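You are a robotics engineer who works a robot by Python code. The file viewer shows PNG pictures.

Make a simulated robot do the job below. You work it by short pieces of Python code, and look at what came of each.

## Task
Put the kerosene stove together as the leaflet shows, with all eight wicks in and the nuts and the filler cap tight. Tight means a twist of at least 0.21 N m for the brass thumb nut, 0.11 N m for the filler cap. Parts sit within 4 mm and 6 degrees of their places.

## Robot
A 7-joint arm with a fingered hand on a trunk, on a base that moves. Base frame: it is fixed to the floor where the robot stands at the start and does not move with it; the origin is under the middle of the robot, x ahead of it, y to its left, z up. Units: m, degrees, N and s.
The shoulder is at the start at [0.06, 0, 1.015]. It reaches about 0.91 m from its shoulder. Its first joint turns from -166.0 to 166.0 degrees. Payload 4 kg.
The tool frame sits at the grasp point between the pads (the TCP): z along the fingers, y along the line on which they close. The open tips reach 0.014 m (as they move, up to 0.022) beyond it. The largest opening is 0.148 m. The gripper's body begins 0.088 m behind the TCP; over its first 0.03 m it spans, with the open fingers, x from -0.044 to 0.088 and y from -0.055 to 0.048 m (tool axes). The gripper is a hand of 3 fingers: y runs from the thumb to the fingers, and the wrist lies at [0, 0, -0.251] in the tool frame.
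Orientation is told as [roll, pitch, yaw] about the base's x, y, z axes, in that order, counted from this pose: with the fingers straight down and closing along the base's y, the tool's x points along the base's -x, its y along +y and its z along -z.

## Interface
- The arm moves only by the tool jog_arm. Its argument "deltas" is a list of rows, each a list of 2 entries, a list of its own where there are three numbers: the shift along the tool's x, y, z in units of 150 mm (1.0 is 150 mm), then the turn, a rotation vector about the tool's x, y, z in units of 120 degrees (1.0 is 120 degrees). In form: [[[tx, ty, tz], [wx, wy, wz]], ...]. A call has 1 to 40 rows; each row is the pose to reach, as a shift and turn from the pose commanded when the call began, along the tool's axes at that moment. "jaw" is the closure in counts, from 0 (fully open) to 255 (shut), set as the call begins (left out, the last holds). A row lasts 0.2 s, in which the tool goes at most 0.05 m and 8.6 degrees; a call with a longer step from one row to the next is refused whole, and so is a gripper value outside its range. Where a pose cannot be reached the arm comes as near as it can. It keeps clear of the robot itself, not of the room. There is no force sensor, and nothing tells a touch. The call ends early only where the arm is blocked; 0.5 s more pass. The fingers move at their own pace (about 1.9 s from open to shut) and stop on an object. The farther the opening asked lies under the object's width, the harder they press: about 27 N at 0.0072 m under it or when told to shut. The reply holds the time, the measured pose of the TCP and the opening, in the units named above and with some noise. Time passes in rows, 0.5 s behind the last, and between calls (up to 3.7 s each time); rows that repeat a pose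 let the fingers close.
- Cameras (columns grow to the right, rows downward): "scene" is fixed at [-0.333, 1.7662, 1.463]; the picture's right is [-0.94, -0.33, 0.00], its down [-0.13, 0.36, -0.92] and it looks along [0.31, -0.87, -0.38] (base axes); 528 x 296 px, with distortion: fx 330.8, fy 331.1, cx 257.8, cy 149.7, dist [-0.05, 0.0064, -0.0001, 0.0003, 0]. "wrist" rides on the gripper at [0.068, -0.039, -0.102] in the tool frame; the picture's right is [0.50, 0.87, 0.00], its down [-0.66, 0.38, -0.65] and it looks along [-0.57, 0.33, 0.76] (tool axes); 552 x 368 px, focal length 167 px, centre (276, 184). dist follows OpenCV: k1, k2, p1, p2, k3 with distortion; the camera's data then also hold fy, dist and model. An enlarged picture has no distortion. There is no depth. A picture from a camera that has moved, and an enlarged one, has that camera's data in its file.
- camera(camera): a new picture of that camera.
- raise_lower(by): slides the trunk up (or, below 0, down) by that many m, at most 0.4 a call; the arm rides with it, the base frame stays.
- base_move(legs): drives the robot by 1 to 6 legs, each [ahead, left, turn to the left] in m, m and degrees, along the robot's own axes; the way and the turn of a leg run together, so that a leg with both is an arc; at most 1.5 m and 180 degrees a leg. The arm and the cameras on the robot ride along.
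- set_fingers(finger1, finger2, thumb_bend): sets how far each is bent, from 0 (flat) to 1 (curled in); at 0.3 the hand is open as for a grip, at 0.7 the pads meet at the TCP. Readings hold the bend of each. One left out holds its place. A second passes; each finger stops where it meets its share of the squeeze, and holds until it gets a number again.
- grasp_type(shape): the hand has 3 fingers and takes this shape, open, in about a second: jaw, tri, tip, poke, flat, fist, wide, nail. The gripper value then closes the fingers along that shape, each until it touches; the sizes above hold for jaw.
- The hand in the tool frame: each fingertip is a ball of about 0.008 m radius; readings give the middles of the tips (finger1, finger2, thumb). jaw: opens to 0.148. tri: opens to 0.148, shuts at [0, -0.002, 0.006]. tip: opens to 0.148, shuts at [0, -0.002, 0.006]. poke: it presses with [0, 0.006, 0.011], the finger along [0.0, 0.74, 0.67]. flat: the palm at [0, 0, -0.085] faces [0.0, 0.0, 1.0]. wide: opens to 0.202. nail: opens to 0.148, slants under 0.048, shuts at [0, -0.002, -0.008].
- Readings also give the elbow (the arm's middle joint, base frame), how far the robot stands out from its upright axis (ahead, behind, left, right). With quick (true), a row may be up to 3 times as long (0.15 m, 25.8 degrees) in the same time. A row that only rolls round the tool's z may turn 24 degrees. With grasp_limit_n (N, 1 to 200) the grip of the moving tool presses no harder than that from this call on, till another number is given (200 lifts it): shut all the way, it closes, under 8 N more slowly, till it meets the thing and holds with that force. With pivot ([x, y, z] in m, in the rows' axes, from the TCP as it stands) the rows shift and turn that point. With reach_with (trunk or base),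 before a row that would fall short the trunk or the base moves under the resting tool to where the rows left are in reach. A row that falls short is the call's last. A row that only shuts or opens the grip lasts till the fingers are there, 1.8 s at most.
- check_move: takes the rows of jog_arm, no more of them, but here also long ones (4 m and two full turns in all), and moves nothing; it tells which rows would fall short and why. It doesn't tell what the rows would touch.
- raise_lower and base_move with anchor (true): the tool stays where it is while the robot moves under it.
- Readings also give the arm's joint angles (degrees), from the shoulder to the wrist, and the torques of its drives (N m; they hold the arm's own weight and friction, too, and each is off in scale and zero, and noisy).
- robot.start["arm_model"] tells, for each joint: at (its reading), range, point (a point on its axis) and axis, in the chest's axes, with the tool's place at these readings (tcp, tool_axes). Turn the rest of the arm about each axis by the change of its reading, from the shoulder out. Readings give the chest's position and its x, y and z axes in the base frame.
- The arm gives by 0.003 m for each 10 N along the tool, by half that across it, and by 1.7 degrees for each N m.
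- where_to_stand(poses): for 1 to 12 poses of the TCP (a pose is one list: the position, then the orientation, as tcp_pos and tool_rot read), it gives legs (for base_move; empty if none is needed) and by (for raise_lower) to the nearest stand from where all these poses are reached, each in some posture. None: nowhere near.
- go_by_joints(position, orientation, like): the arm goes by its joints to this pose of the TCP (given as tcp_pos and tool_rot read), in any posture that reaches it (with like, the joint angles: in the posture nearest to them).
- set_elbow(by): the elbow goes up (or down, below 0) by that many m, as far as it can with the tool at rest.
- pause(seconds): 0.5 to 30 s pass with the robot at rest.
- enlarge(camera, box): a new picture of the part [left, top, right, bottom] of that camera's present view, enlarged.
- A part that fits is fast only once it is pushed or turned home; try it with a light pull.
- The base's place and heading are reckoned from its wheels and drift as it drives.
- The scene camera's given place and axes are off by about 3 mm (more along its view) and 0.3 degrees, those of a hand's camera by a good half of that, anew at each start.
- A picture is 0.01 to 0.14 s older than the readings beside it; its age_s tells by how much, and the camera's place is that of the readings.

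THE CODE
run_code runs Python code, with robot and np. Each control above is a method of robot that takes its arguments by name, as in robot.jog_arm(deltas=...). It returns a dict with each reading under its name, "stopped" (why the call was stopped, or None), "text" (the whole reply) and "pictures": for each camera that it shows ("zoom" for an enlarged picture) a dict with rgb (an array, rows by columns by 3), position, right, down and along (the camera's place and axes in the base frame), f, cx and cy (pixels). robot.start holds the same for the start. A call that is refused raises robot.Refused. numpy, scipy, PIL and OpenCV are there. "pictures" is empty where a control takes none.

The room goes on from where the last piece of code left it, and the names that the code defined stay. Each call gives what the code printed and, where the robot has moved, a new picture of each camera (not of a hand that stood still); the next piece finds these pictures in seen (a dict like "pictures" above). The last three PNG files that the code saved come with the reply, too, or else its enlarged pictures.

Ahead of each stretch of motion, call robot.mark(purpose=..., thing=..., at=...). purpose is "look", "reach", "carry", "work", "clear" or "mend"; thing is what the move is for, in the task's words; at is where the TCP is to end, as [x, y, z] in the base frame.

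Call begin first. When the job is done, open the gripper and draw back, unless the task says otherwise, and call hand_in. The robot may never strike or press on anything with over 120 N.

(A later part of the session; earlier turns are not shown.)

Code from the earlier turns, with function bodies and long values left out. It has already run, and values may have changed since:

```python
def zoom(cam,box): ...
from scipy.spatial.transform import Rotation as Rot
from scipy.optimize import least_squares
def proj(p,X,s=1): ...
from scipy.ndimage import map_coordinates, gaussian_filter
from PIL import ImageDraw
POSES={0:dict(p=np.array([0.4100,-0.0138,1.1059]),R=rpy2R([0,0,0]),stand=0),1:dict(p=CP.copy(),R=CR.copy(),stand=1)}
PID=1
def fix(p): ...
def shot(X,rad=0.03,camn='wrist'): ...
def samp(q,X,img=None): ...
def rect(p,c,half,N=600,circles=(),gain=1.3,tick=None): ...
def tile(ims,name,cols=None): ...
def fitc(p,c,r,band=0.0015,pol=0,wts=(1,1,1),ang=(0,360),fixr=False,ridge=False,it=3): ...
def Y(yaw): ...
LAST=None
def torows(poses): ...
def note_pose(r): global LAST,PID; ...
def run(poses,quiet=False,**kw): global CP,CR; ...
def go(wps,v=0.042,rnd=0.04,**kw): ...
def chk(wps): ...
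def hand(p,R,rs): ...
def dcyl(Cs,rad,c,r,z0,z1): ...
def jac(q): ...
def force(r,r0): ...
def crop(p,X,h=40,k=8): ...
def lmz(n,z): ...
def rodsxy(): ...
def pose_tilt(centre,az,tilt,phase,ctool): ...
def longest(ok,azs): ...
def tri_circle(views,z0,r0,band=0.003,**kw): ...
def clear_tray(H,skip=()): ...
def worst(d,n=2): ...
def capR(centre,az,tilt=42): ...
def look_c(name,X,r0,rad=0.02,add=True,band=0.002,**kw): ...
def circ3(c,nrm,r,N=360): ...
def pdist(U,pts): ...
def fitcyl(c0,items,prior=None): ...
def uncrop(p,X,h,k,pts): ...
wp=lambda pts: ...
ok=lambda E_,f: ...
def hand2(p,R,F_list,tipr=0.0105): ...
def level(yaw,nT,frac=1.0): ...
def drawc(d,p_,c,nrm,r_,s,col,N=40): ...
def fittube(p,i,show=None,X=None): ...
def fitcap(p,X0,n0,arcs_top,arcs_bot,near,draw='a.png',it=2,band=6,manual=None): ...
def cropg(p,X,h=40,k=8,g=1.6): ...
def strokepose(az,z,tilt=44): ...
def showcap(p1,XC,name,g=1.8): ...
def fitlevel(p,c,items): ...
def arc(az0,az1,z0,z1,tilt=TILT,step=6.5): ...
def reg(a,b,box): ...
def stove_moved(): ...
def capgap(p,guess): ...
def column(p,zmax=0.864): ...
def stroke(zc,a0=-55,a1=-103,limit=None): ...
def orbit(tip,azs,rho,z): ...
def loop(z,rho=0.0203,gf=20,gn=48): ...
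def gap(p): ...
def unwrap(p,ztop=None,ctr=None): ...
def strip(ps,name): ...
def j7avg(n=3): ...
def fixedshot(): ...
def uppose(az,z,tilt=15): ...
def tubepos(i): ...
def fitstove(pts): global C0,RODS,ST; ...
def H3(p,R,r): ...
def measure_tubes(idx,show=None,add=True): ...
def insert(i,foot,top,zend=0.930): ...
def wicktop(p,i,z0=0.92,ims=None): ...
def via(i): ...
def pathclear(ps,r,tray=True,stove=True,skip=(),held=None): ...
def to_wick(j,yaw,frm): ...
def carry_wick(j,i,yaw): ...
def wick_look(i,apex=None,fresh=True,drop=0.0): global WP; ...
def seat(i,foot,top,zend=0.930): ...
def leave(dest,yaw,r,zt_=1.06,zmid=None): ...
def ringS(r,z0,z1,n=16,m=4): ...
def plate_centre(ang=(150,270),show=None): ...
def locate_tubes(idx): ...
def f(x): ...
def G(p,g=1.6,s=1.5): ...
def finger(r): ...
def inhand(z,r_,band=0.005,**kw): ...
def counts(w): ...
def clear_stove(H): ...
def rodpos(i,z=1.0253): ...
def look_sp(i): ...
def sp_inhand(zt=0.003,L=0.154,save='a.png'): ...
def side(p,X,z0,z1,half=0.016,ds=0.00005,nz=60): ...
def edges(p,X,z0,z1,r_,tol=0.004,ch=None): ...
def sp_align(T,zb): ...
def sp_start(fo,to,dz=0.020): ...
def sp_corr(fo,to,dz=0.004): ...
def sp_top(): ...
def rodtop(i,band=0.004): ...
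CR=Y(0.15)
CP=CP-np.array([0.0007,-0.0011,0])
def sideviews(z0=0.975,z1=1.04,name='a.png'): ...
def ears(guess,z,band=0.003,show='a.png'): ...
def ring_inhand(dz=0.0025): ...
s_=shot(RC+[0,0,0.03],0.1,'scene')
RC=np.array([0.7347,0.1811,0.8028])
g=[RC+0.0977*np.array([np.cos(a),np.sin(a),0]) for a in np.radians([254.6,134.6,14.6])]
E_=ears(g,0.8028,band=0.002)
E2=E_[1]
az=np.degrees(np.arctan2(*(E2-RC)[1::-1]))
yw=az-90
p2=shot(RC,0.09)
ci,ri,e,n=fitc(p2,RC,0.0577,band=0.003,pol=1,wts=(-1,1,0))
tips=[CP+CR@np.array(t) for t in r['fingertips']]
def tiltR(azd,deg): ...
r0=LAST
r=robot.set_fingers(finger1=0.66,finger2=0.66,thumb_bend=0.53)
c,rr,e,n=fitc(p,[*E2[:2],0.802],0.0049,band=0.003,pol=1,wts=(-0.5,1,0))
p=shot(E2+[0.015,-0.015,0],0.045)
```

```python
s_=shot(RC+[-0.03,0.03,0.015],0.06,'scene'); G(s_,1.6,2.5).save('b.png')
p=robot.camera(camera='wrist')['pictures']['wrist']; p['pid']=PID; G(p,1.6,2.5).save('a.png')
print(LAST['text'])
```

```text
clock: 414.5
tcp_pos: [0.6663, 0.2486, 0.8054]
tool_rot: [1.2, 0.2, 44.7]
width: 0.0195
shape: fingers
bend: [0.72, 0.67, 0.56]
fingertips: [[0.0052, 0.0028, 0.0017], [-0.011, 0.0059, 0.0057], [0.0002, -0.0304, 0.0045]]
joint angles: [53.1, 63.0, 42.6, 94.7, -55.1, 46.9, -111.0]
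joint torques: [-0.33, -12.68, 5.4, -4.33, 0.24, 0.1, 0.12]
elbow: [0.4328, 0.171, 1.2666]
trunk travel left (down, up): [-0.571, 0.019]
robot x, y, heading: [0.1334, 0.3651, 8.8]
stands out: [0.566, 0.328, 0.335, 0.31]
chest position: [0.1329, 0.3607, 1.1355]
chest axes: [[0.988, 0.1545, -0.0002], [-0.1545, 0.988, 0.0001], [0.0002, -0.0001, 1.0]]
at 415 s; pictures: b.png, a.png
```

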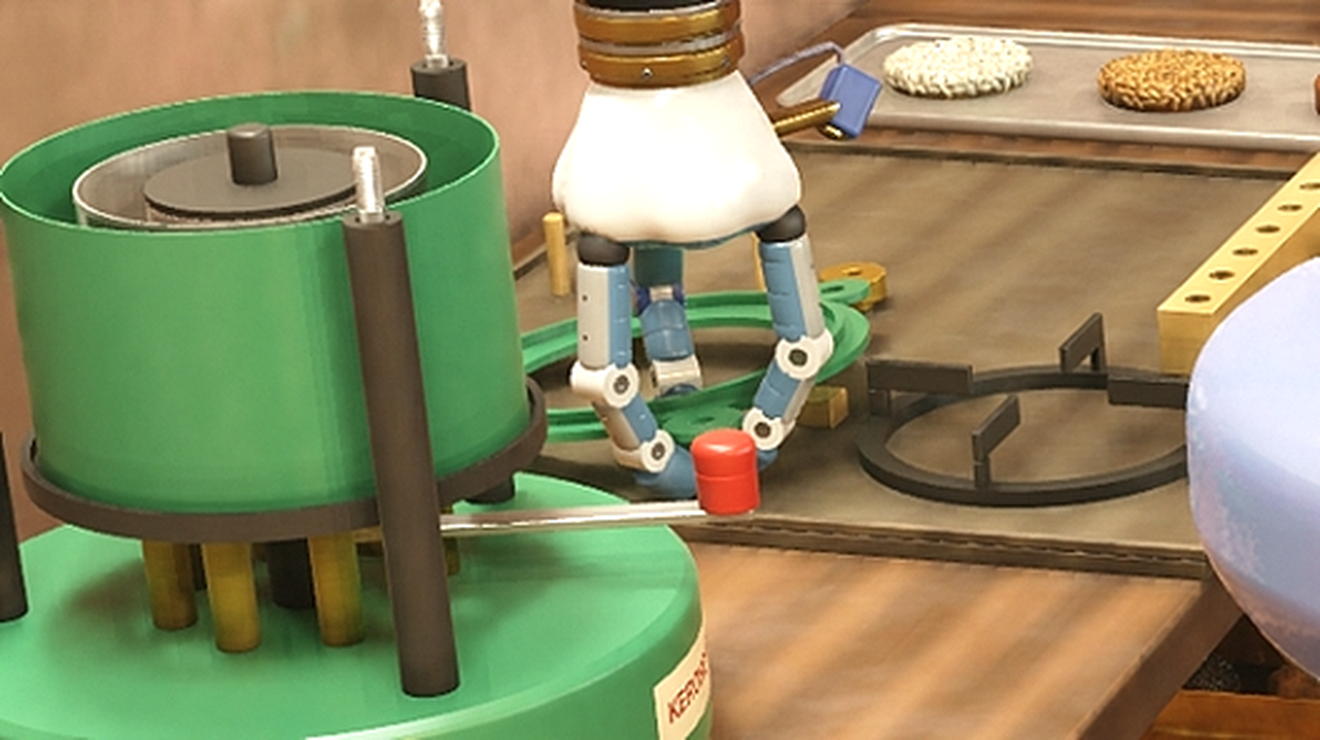

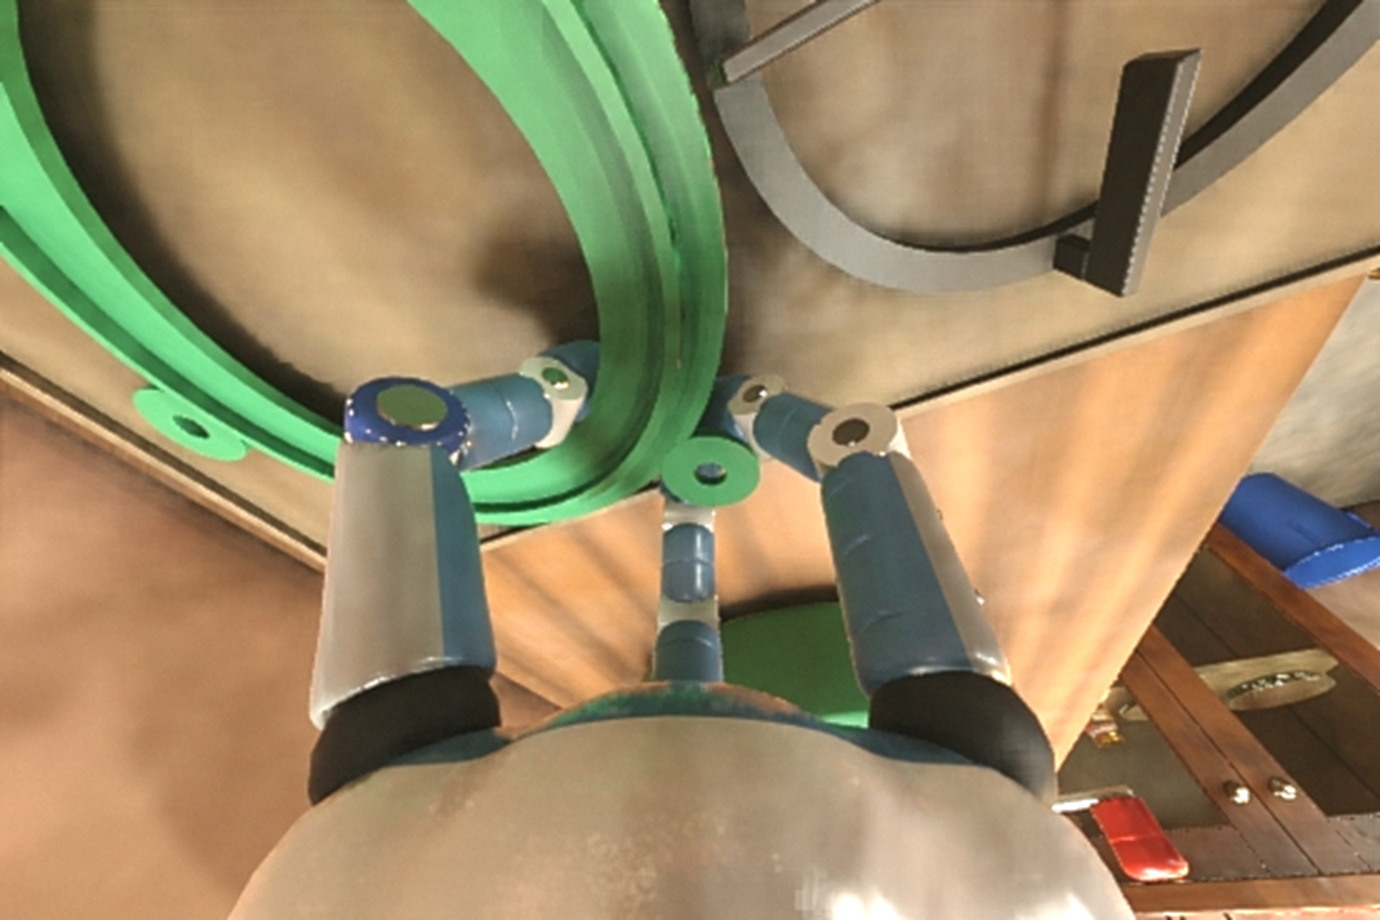

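```python
def ringmodel(x):
    """x: centre(3), tilt rotvec (2), azimuth"""
    R=Rot.from_rotvec([x[3],x[4],0]).as_matrix()@Rot.from_rotvec([0,0,x[5]]).as_matrix(); return np.array(x[:3]),R
RE=0.098
def ringcurves(x,n=360):
    c,R=ringmodel(x); a=np.linspace(0,2*np.pi,n,endpoint=False); u=np.stack([np.cos(a),np.sin(a),0*a],1); out={'in':u*0.0577,'out':u*0.086}
    for k in range(3):
        e=RE*np.array([np.cos(k*2*np.pi/3),np.sin(k*2*np.pi/3),0]); out['h%d'%k]=e+u*0.005; out['e%d'%k]=e+u*0.015
    return {k:v@R.T+c for k,v in out.items()}
from scipy.spatial import cKDTree
def curvedist(q,C3,uv,s):
    C=proj(q,C3,s); d,i=cKDTree(C).query(uv); t=C[(i+1)%len(C)]-C[i-1]; t/=np.linalg.norm(t,axis=1,keepdims=True); return ((uv-C[i])*np.stack([t[:,1],-t[:,0]],1)).sum(1)
q=fix(p)
P_={'in':[(410,2),(480,85),(550,165),(590,255),(599,330),(20,60),(50,160),(110,245),(200,335),(290,400)],'out':[(660,2),(700,110),(722,220),(724,320),(706,410),(560,519),(500,523),(100,343),(10,252)],'e0':[(662,470),(758,472),(710,437),(712,505)],'e2':[(133,398),(246,448),(180,448),(215,460)]}
f=lambda x:np.concatenate([curvedist(q,ringcurves(x,2000)[k],np.array(v,float),2.5) for k,v in P_.items()])
s=least_squares(f,[0.733,0.183,0.81,0.07,0.07,np.radians(135)],x_scale=[1e-3]*3+[0.01]*3,diff_step=1e-3,loss='soft_l1'); print(s.x[:3],np.degrees(s.x[3:]),np.round(s.fun,1))
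c,R=ringmodel(s.x); print('ear',c+R@[RE,0,0],'tcp',CP)
r=robot.set_fingers(finger1=0.58,finger2=0.58,thumb_bend=0.44); note_pose(r); print(r['fingertips'],r['bend'])
p=robot.camera(camera='wrist')['pictures']['wrist']; p['pid']=PID; G(p,1.6,2.5).save('a.png')
```

```text
[0.7286 0.1878 0.8071] [  0.0961   7.1988 133.0783] [-0.2  9.5 -0.7  0.4  5.7  0.4 -4.2  1.6  6.7  8.6 -3.3 -1.4  1.9  3.  -1.6  0.6  0.5 -5.7  0.3  1.2  1.   1.9  0.1 -0.1 -0.5 -2.9 -1.3]
ear [0.6623 0.2594 0.8156] tcp [0.6659 0.2504 0.8058]
[[0.0262, 0.0155, 0.0021], [-0.0266, 0.0158, 0.0053], [0.0001, -0.0531, 0.0055]] [0.59, 0.58, 0.45]
at 416 s; pictures: scene, wrist, a.png
```

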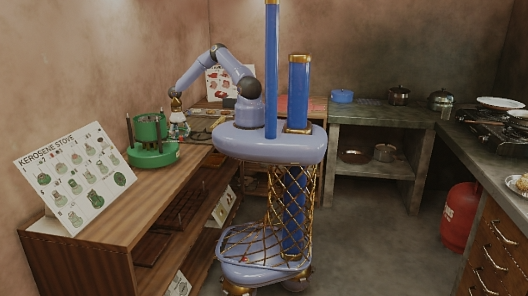

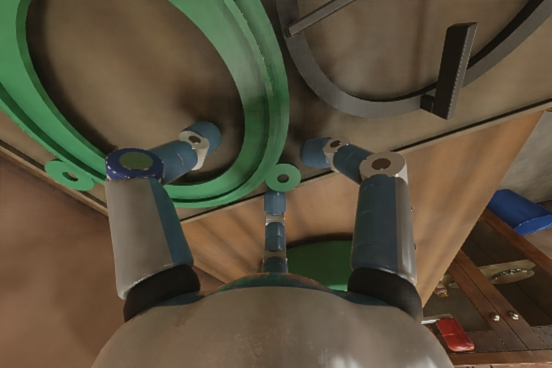

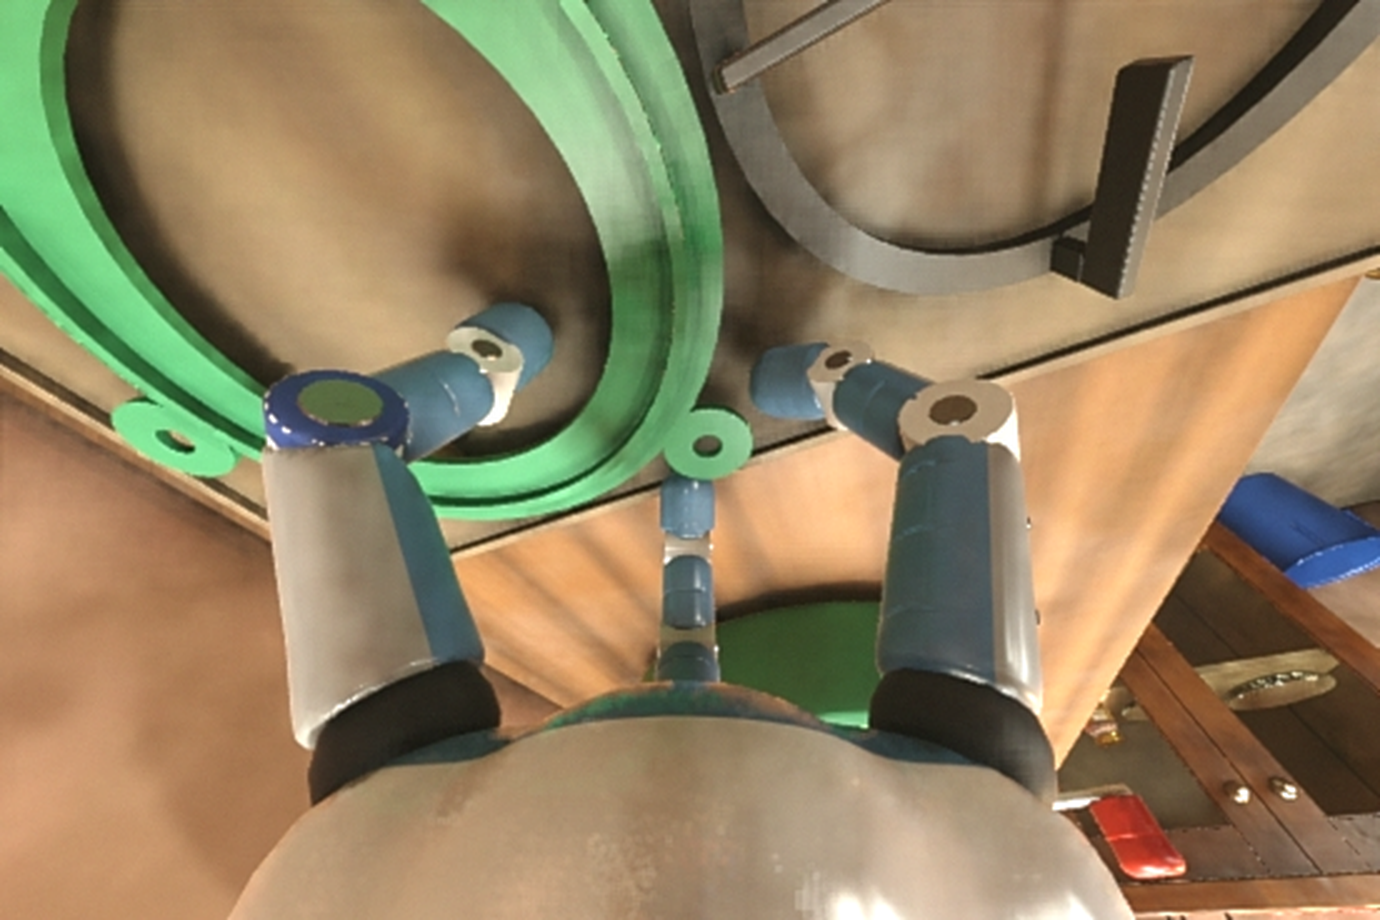

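```python
TH=0.004
def ringpts(n=240):
    a=np.linspace(0,2*np.pi,n,endpoint=False); u=np.stack([np.cos(a),np.sin(a),0*a],1); P=[u*0.0577]; N=[-u]; K=[0]*n
    E=[RE*np.array([np.cos(k*2*np.pi/3),np.sin(k*2*np.pi/3),0]) for k in range(3)]
    o=u*0.0859; m=np.min([np.linalg.norm(o-e,axis=1) for e in E],0)>0.018; P.append(o[m]); N.append(u[m]); K+=[1]*m.sum()
    v=u[::6]
    for e in E:
        o=e+v*0.015; m=np.linalg.norm(o,axis=1)>0.089; P.append(o[m]); N.append(v[m]); K+=[2]*m.sum()
    return np.vstack(P),np.vstack(N),np.array(K)
RP,RN,RK=ringpts()
def ringsil(x,o):
    c,R=ringmodel(x); P=RP@R.T+c; N=RN@R.T; wall=((o-P)*N).sum(1)>0
    return P-np.outer(wall*TH,R[:,2]),N,wall
def fitring(pics,x0,bands=(0.006,0.003,0.0015,0.001),wts=(-1,1,0),prior=None,show='a.png',thr=0.3):
    x=np.array(x0,float); qs=[fix(p) for p in pics]; gs=[gaussian_filter((q['rgb'].astype(float)@np.array(wts))/(q['rgb'].astype(float).sum(2)+30),0.8) for q in qs]
    for band in bands:
        ob=[]
        for q,g in zip(qs,gs):
            P,N,w=ringsil(x,q['position']); t=np.linspace(-band,band,61); X=P[:,None]+N[:,None]*t[None,:,None]
            I=samp(q,X,g); Gd=-np.gradient(I,axis=1); ok=np.isfinite(Gd).all(1)&((P-q['position'])@q['along']>0.02); Gd=np.nan_to_num(Gd); j=Gd.argmax(1); st=Gd.max(1)
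            inside=np.nan_to_num(I)[np.arange(len(j)),np.maximum(j-10,0)]
            ok&=(j>0)&(j<60)&(inside>0.06)
            if ok.sum()<3: continue
            ok&=st>thr*np.percentile(st[ok],70)
            d=X[np.arange(len(j)),j]-q['position']; ob.append((q,np.where(ok)[0],d[ok]/np.linalg.norm(d[ok],axis=1,keepdims=True),w[ok]))
        def f(x):
            c,R=ringmodel(x); out=[]
            for q,idx,d,w in ob:
                ol=(q['position']-c)@R; dl=d@R; Xl=ol+dl*((-TH*w-ol[2])/dl[:,2])[:,None]; P=RP[idx]; N=RN[idx]; rad=np.where(RK[idx]==0,-0.0577,np.where(RK[idx]==1,0.0859,0.015)); cen=P-N*rad[:,None]
                out.append((np.linalg.norm((Xl-cen)[:,:2],axis=1)-np.abs(rad))*1e3)
            if prior is not None: out.append((x-np.array(x0))/np.array(prior)*0.15)
            return np.concatenate(out)
        s=least_squares(f,x,x_scale=[1e-3]*3+[0.01]*3,loss='cauchy',f_scale=max(0.12,band*1e3/10)); x=s.x
    sd=np.sqrt(np.diag(np.linalg.inv(s.jac.T@s.jac)))*0.3
    print('ring',np.round(x[:3],5),'tilt/az',np.round(np.degrees(x[3:]),2),'sd',np.round(sd[:3]*1e3,2),np.round(np.degrees(sd[3:]),2),'n',(np.abs(s.fun)<0.3).sum(),'of',len(s.fun),'med',round(np.median(np.abs(s.fun)),3))
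    if show:
        ims=[]
        for q in qs:
            im=G(q,1.5,1.5); d=ImageDraw.Draw(im)
            for u in proj(q,ringsil(x,q['position'])[0],1.5): d.ellipse([u[0]-1,u[1]-1,u[0]+1,u[1]+1],fill=(255,0,255))
            ims.append(im)
        tile(ims,show,2)
    return x
def ringshots():
    out=[]
    for b in ([0,0,180,120],[150,0,330,120],[0,100,180,220],[150,100,330,220]):
        p=zoom('wrist',b); p['pid']=PID; out.append(p)
    return out
xr=fitring(ringshots(),[0.729,0.188,0.802,0,0,np.radians(133)],bands=(0.008,0.005,0.003,0.0015,0.001))
c,R=ringmodel(xr); print('ear',c+R@[RE,0,0],'tcp',CP)
```

```text
ring [0.729  0.1888 0.8013] tilt/az [  0.51   0.21 132.9 ] sd [0.06 0.11 0.08] [0.1  0.06 0.09] n 248 of 303 med 0.125
ear [0.6623 0.2606 0.8022] tcp [0.6659 0.2504 0.8058]
at 416 s; pictures: a.png
```

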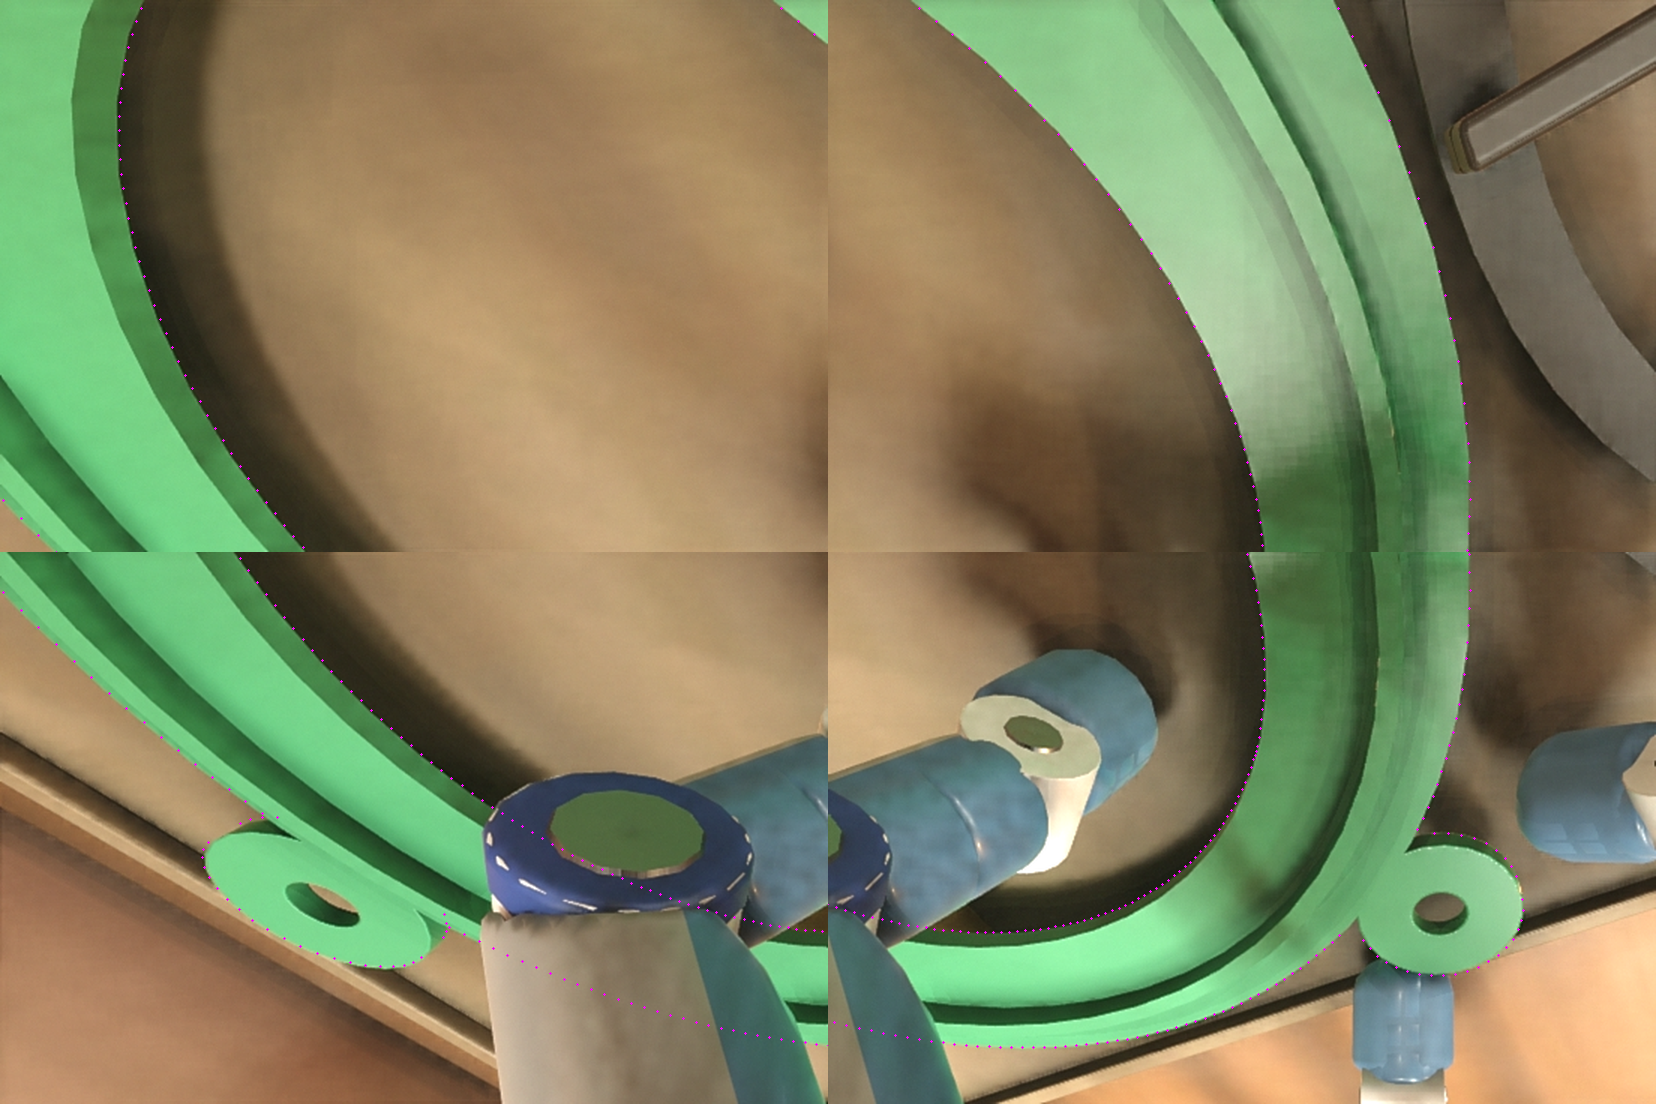

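```python
ims=[]
for t in LAST['fingertips']:
    X=CP+CR@np.array(t); p=shot(X,0.018); q=fix(p); im=G(p,1.8,1.5); d=ImageDraw.Draw(im); n=X-q['position']; n/=np.linalg.norm(n)
    drawc(d,p,X,n,0.008,1.5,(255,0,255)); drawc(d,p,X,n,0.0095,1.5,(0,255,255)); ims.append(im)
X=CP+CR@np.array(LAST['fingertips'][1]); s_=shot(CP,0.03,'scene'); im=G(s_,1.6,1.5)
q=fix(s_); u=proj(q,CP); im=cropg(s_,CP,46,6,1.6); d=ImageDraw.Draw(im)
for t in LAST['fingertips']:
    X=np.array(LAST['tcp_pos'])+CR@np.array(t); v=(proj(q,X)-[int(u[0]-46),int(u[1]-46)])*6; rr=0.008/np.linalg.norm(X-q['position'])*q['f']*6; d.ellipse([v[0]-rr,v[1]-rr,v[0]+rr,v[1]+rr],outline=(255,0,255))
ims.append(im); tile(ims,'a.png',2)
```

```text
at 416 s; pictures: a.png
```

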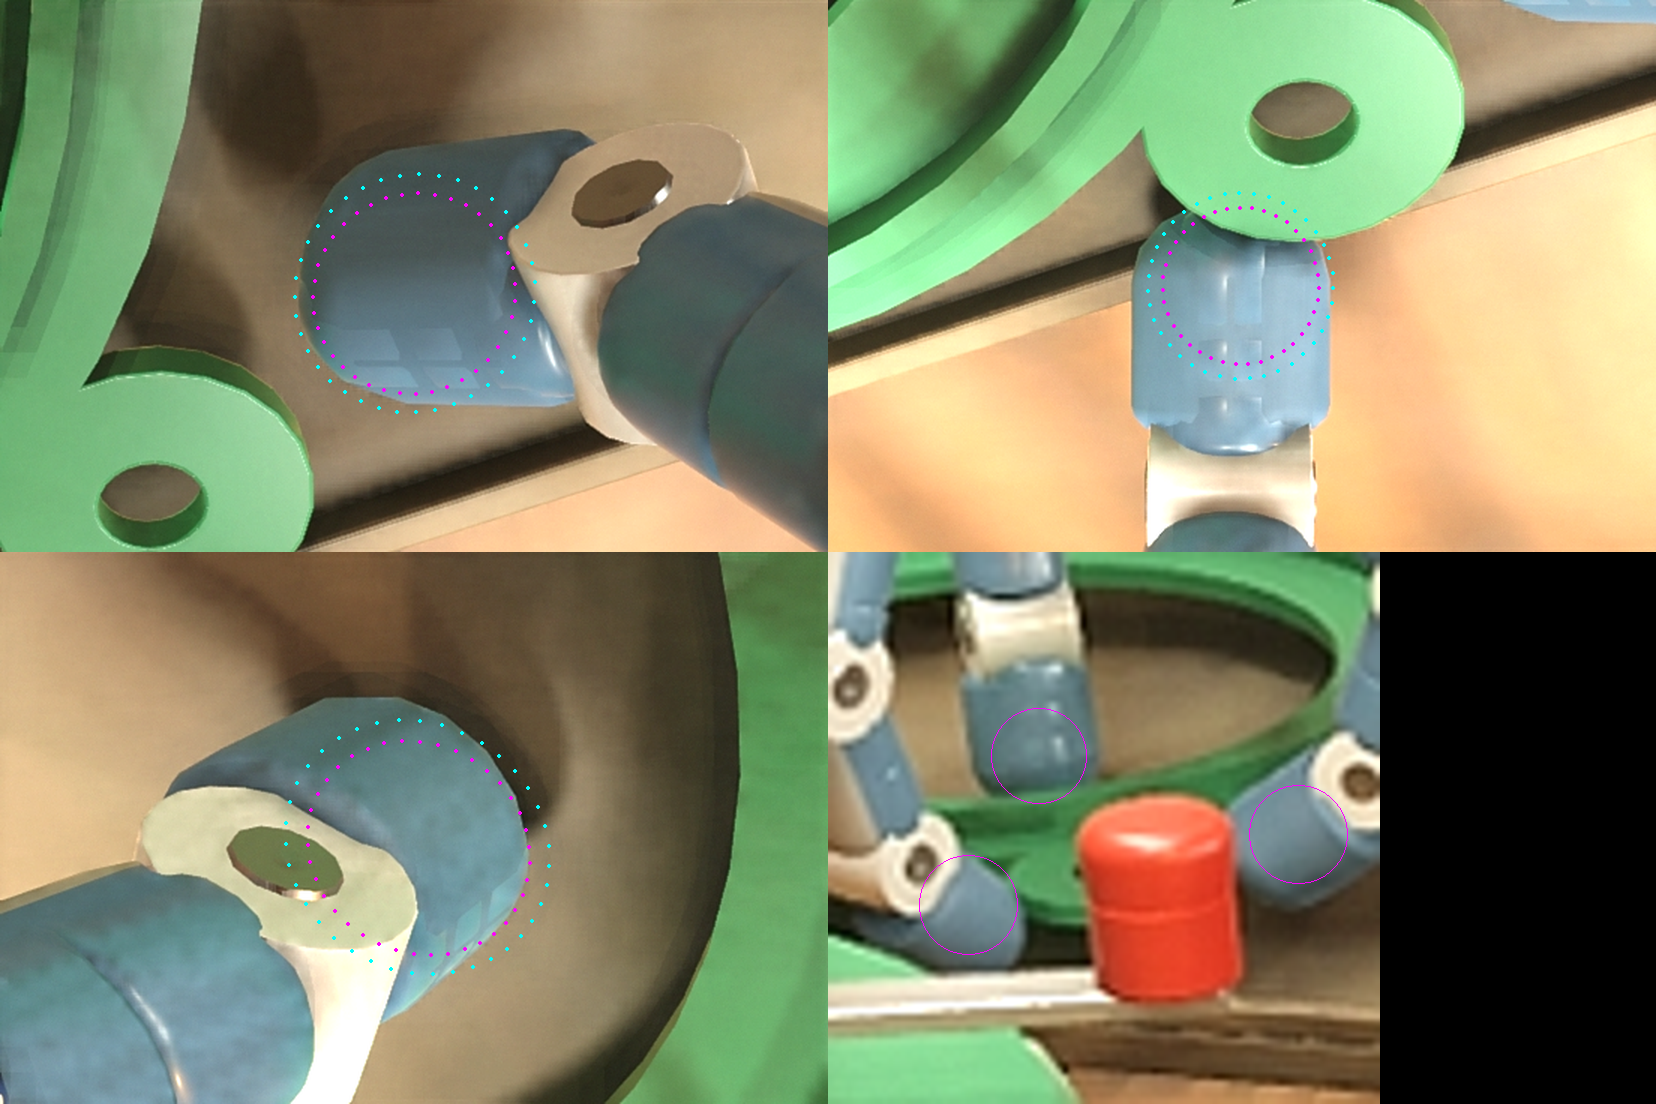

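```python
az=132.9; yw=az-90
r=go([([0.6623,0.2606,0.8095],tiltR(az+180,4.0)@Y(yw),0.005)],grasp_limit_n=13); print(r['fingertips'])
r=robot.set_fingers(finger1=0.615,finger2=0.615,thumb_bend=0.475); note_pose(r); print(r['fingertips'],r['bend'])
xr=fitring(ringshots(),xr,bands=(0.004,0.002,0.001),show=None)
def rel(xr):
    c,R=ringmodel(xr); print('ear in tool',np.round(CR.T@(c+R@[RE,0,0]-CP)*1e3,1))
    for t in LAST['fingertips']:
        L=R.T@(CP+CR@np.array(t)-c); print(' tip: height over top %.1f, from ear edge %.1f, from inner edge %.1f'%(L[2]*1e3,(np.linalg.norm(L[:2]-[RE,0])-0.015)*1e3,(0.0577-np.linalg.norm(L[:2]))*1e3))
rel(xr)
p=shot(CP+[0.012,-0.012,-0.007],0.04); G(p,1.6,2.2).save('a.png')
```

```text
pid 181 rows 4 t 417.1 CP [0.6623 0.2606 0.8095] err [-0.4 -1.3  1.4] [-0.2  0.2 -0.2] w 0.062 q [53.9, 63.7, 44.7, 94.0, -53.0, 49.7, -110.6] tq [-0.36, -11.8, 5.0, -4.3, 0.14, 0.07, 0.11] trunk 0.019
[[0.0285, 0.0158, 0.0064], [-0.0284, 0.0163, 0.0061], [0.0003, -0.0552, 0.006]]
[[0.0221, 0.0133, 0.0059], [-0.0209, 0.0119, 0.0054], [0.0002, -0.0505, 0.0066]] [0.61, 0.61, 0.47]
ring [0.7296 0.1878 0.8022] tilt/az [  0.51   0.01 133.18] sd [0.07 0.12 0.12] [0.1  0.08 0.1 ] n 242 of 266 med 0.095
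ear in tool [ 0.7 -1.5  6.6]
 tip: height over top 1.7, from ear edge 11.0, from inner edge -57.2
 tip: height over top 1.9, from ear edge 10.4, from inner edge -55.6
 tip: height over top -3.1, from ear edge 33.9, from inner edge 8.6
at 418 s; pictures: scene, wrist, a.png
```

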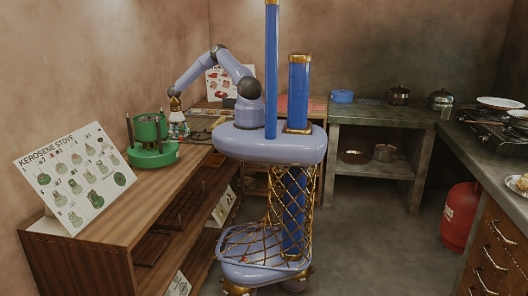

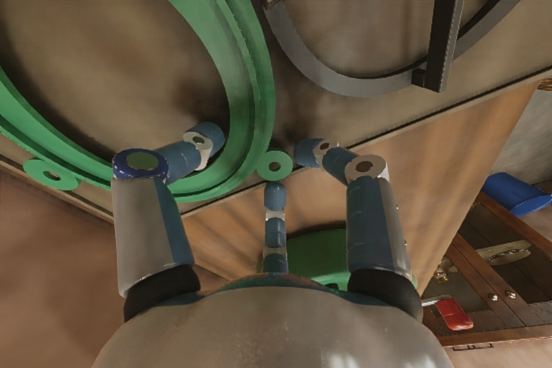

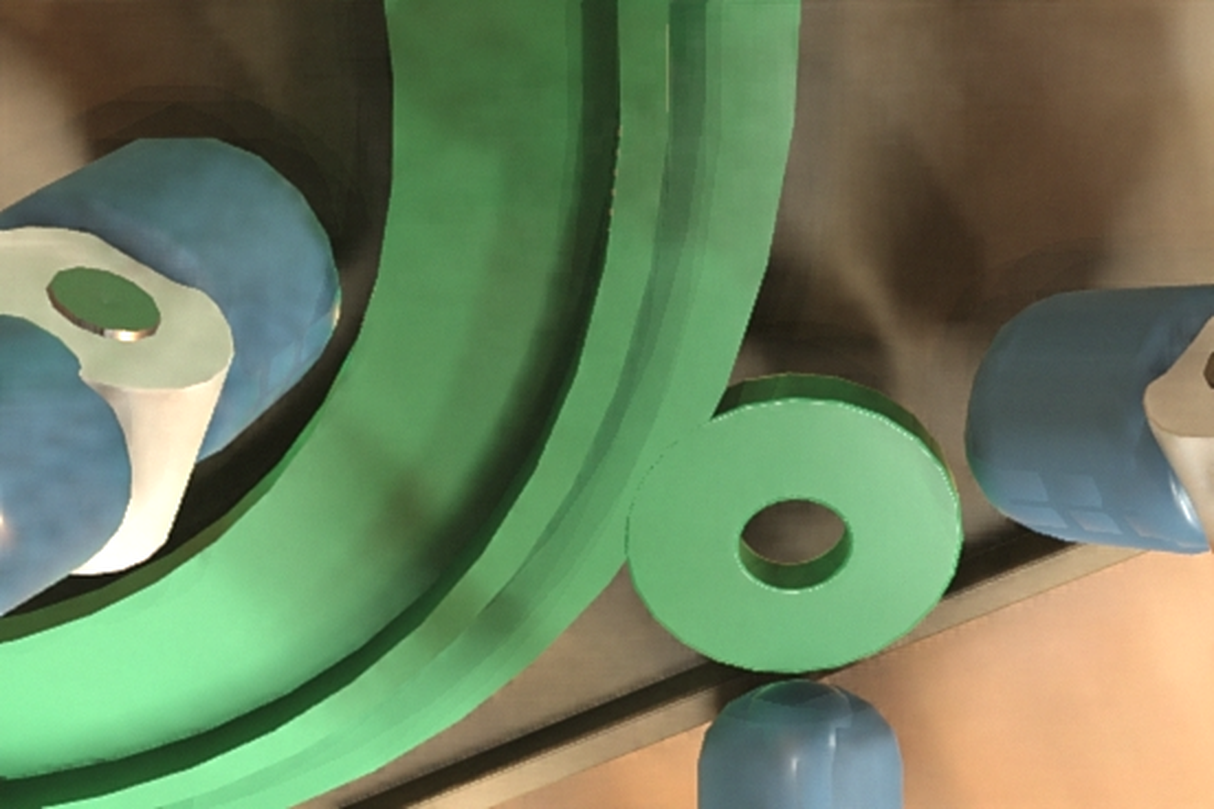

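```python
r0=LAST
r=robot.set_fingers(finger1=0.637,finger2=0.637,thumb_bend=0.50); note_pose(r); print(r['fingertips'],r['bend'],force(r,r0))
xr=fitring(ringshots(),xr,bands=(0.004,0.002,0.001),show=None); rel(xr)
p=shot(CP+[0.012,-0.012,-0.007],0.04); G(p,1.6,2.2).save('a.png')
```

```text
[[0.0181, 0.0116, 0.0061], [-0.0186, 0.0114, 0.0058], [-0.0002, -0.045, 0.0067]] [0.63, 0.63, 0.5] [-0.1602 -0.1074 -0.0346]
ring [0.7289 0.1889 0.8023] tilt/az [  0.39  -0.05 132.48] sd [0.05 0.14 0.13] [0.11 0.09 0.1 ] n 214 of 239 med 0.109
ear in tool [-0.7 -0.4  6.8]
 tip: height over top 1.6, from ear edge 7.3, from inner edge -53.7
 tip: height over top 1.7, from ear edge 6.4, from inner edge -53.6
 tip: height over top -2.8, from ear edge 29.5, from inner edge 4.2
at 419 s; pictures: scene, wrist, a.png
```

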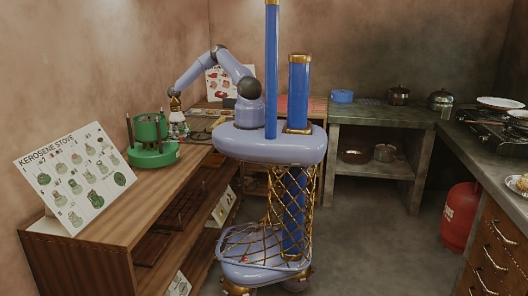

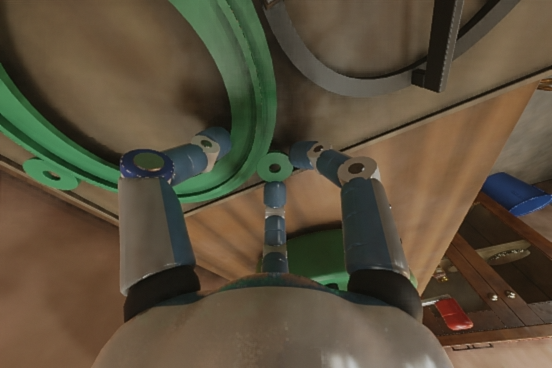

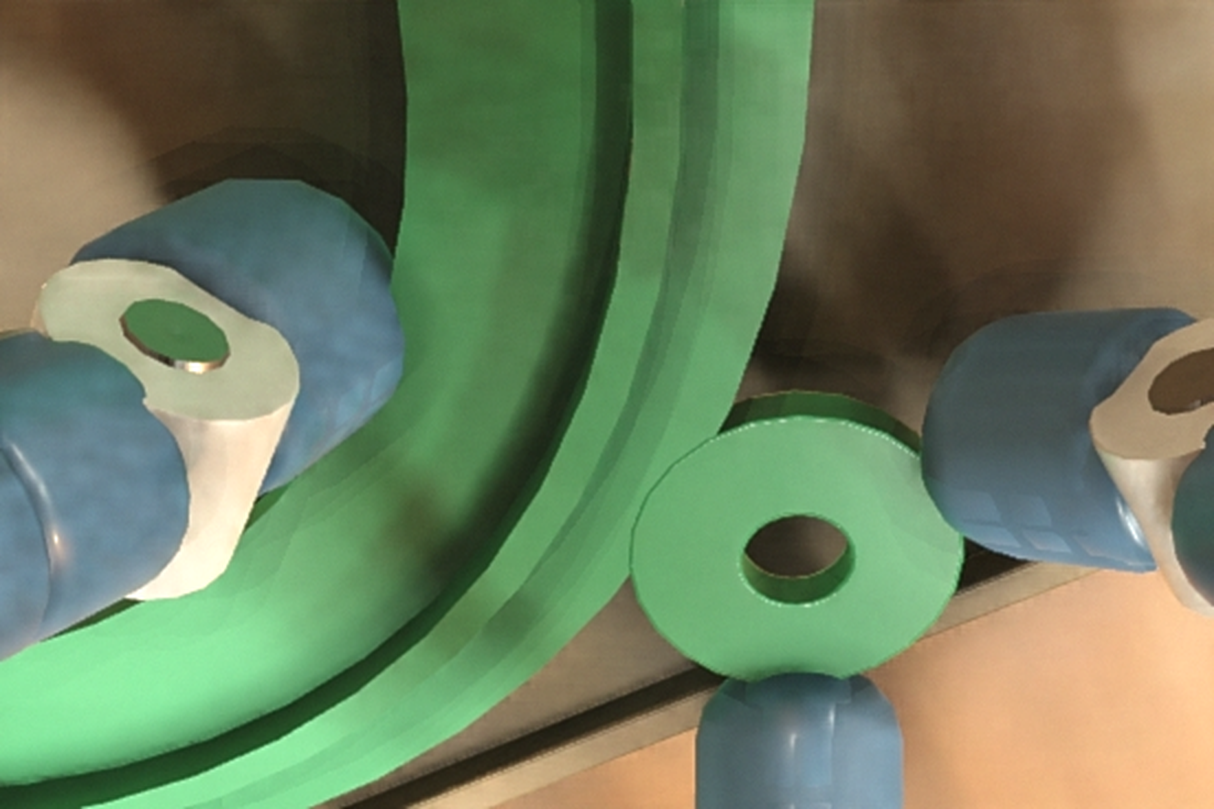

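```python
r0=LAST
r=robot.set_fingers(finger1=0.648,finger2=0.648,thumb_bend=0.512); note_pose(r); print(r['fingertips'],r['bend'],force(r,r0))
xr=fitring(ringshots(),xr,bands=(0.004,0.002,0.001),show=None); rel(xr)
c,R=ringmodel(xr); L=CR.T@(c+R@[RE,0,0]-CP)
if abs(L[2]-0.0068)<0.0015:
    r1=r
    r=go([(CP+[0,0,0.010],None,0.004)]); print(r['fingertips'],r['bend'],force(r,r0))
    x0=xr.copy(); x0[2]+=0.007
    xr=fitring(ringshots(),x0,bands=(0.008,0.005,0.003,0.002,0.001),show='b.png'); rel(xr)
p=shot(CP+[0.012,-0.012,-0.007],0.04); G(p,1.6,2.2).save('a.png')
```

```text
[[0.0185, 0.0099, 0.0069], [-0.0166, 0.0109, 0.0073], [-0.0003, -0.0443, 0.0058]] [0.63, 0.63, 0.51] [ 0.9837  0.2572 -0.6096]
ring [0.7286 0.189  0.8021] tilt/az [  0.35  -0.05 132.5 ] sd [0.06 0.13 0.12] [0.1  0.08 0.09] n 214 of 238 med 0.109
ear in tool [-0.5 -0.1  7. ]
 tip: height over top 0.9, from ear edge 6.5, from inner edge -51.8
 tip: height over top 0.4, from ear edge 4.5, from inner edge -52.6
 tip: height over top -1.7, from ear edge 29.2, from inner edge 3.9
pid 185 rows 5 t 421.5 CP [0.6623 0.2606 0.8195] err [-1.4 -2.4  0.1] [-0.1  0.1 -0.1] w 0.042 q [54.4, 62.7, 45.5, 94.3, -52.1, 50.6, -111.1] tq [0.34, -12.62, 5.7, -5.43, 0.2, 0.13, 0.03] trunk 0.019
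[[0.0185, 0.0099, 0.0069], [-0.0166, 0.0109, 0.0073], [-0.0003, -0.0443, 0.0058]] [0.63, 0.63, 0.51] [-0.0241  0.5349 -2.6252]
ring [0.7286 0.1891 0.8068] tilt/az [  2.81   1.15 132.5 ] sd [0.05 0.14 0.1 ] [0.13 0.09 0.12] n 239 of 267 med 0.097
ear in tool [-0.5 -0.1  7.9]
 tip: height over top 1.5, from ear edge 6.5, from inner edge -51.9
 tip: height over top 0.5, from ear edge 4.5, from inner edge -52.6
 tip: height over top 1.2, from ear edge 29.2, from inner edge 3.9
at 422 s; pictures: scene, wrist, b.png, a.png
```

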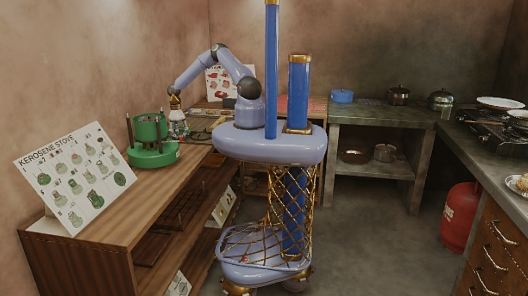

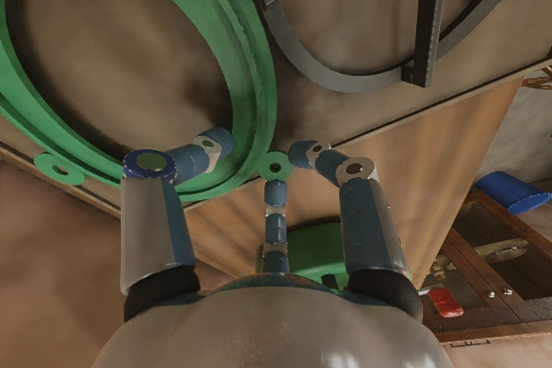

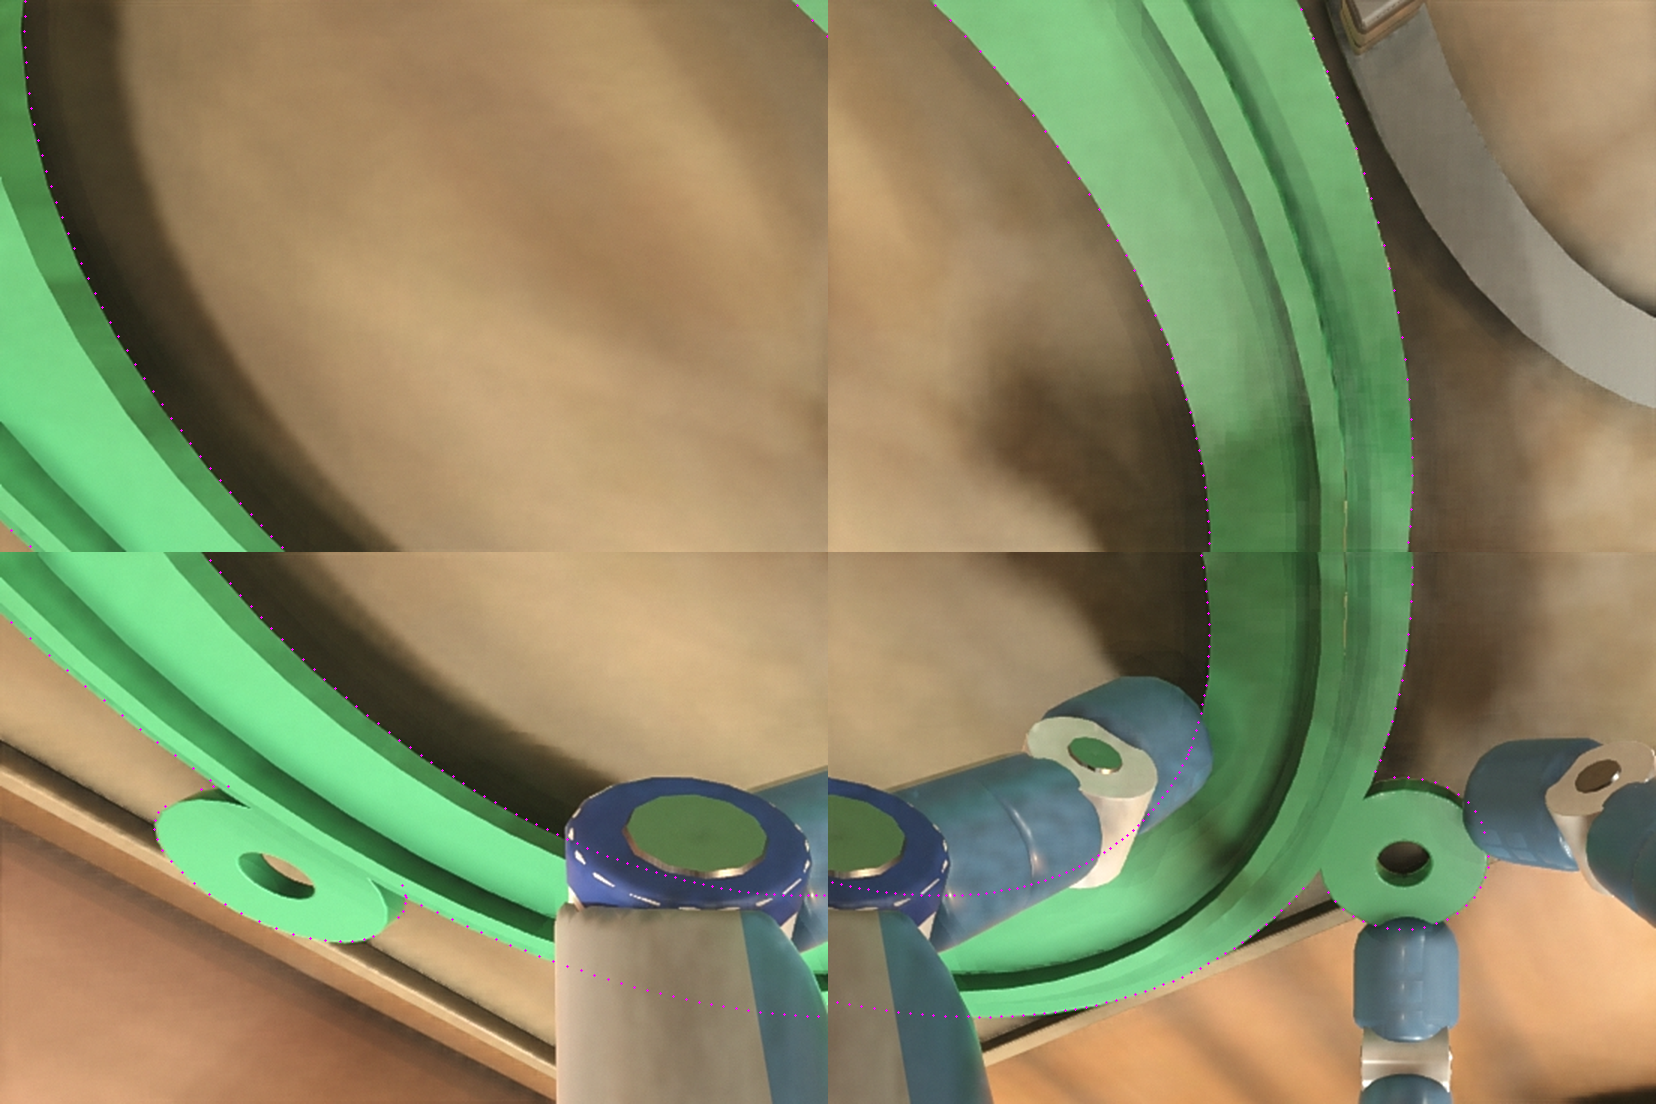

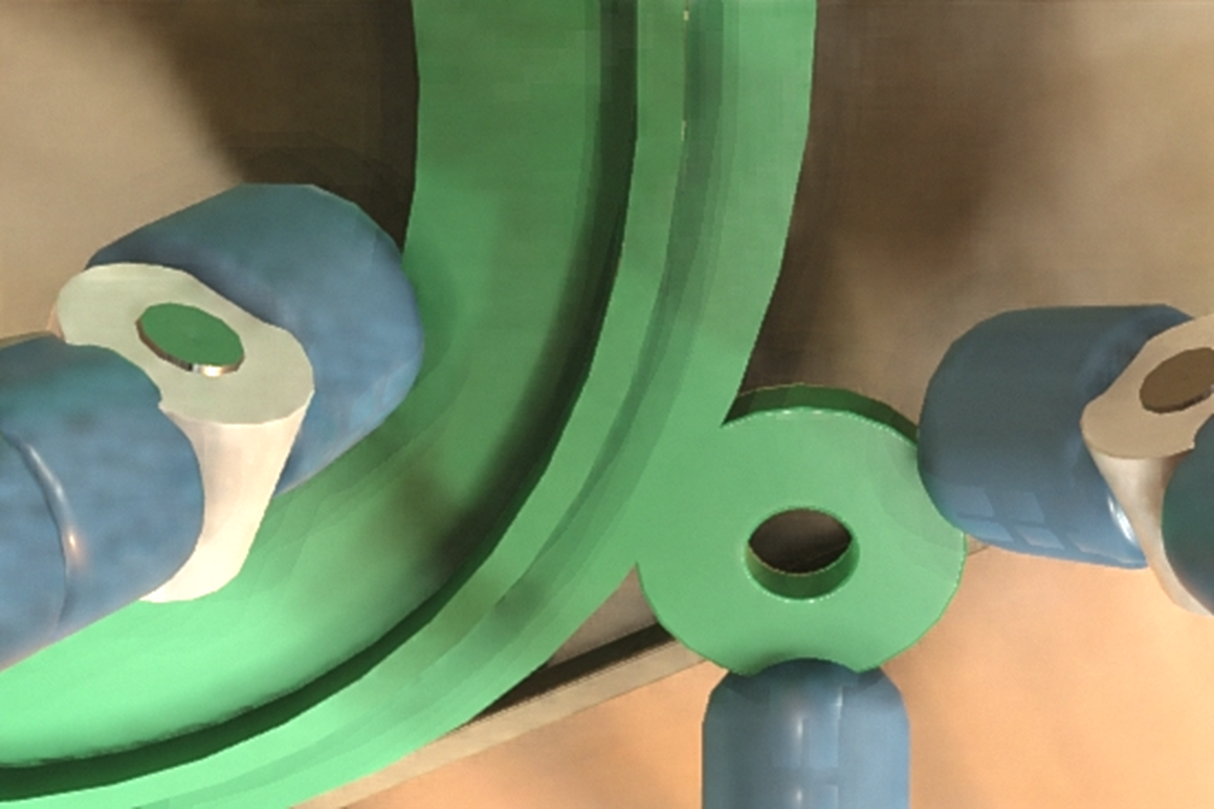

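```python
def pivot_path(piv,Rd,n,shift=(0,0,0)):
    rv=Rot.from_matrix(Rd).as_rotvec(); out=[]
    for k in range(1,n+1):
        t=0.5-0.5*np.cos(np.pi*k/n); R=Rot.from_rotvec(rv*t).as_matrix(); out.append((piv+R@(CP-piv)+np.array(shift)*t,R@CR))
    return out
piv=CP+CR@np.array([0,0.0075,0.008]); r0=LAST
ps=pivot_path(piv,tiltR(az+180,10),6); print(robot.check_move(deltas=torows(ps))['text'][:200])
r=run(ps); print(r['fingertips'],r['bend'],force(r,POSES[181]['r']))
xr=fitring(ringshots(),xr,bands=(0.008,0.005,0.003,0.002,0.001),show='b.png'); rel(xr)
p=shot(CP+[0.012,-0.012,-0.007],0.04); G(p,1.6,2.2).save('a.png')
```

```text
every row is in reach
fingertips at the last pose, as now bent (base frame): [[0.642, 0.255, 0.814], [0.667, 0.279, 0.815], [0.691, 0.228, 0.802]]
pid 186 rows 6 t 423.2 CP [0.6631 0.2597 0.818 ] err [-0.3 -2.   0.6] [-0.4 -0.1 -0.1] w 0.042 q [55.5, 69.1, 48.6, 83.9, -44.8, 61.3, -121.0] tq [0.27, -12.85, 5.64, -3.84, 0.29, 0.15, 0.11] trunk 0.019
[[0.0173, 0.01, 0.0064], [-0.0164, 0.0083, 0.0067], [-0.0008, -0.0452, 0.006]] [0.64, 0.64, 0.5] [ 0.2419 -0.0437 -2.2706]
ring [0.7247 0.192  0.8015] tilt/az [  0.58   0.05 132.48] sd [0.07 0.17 0.13] [0.12 0.1  0.11] n 194 of 240 med 0.125
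ear in tool [ 0.3  2.5 16.8]
 tip: height over top 12.0, from ear edge 2.6, from inner edge -46.5
 tip: height over top 11.1, from ear edge 2.1, from inner edge -45.1
 tip: height over top -0.7, from ear edge 33.9, from inner edge 8.5
at 423 s; pictures: scene, wrist, b.png, a.png
```

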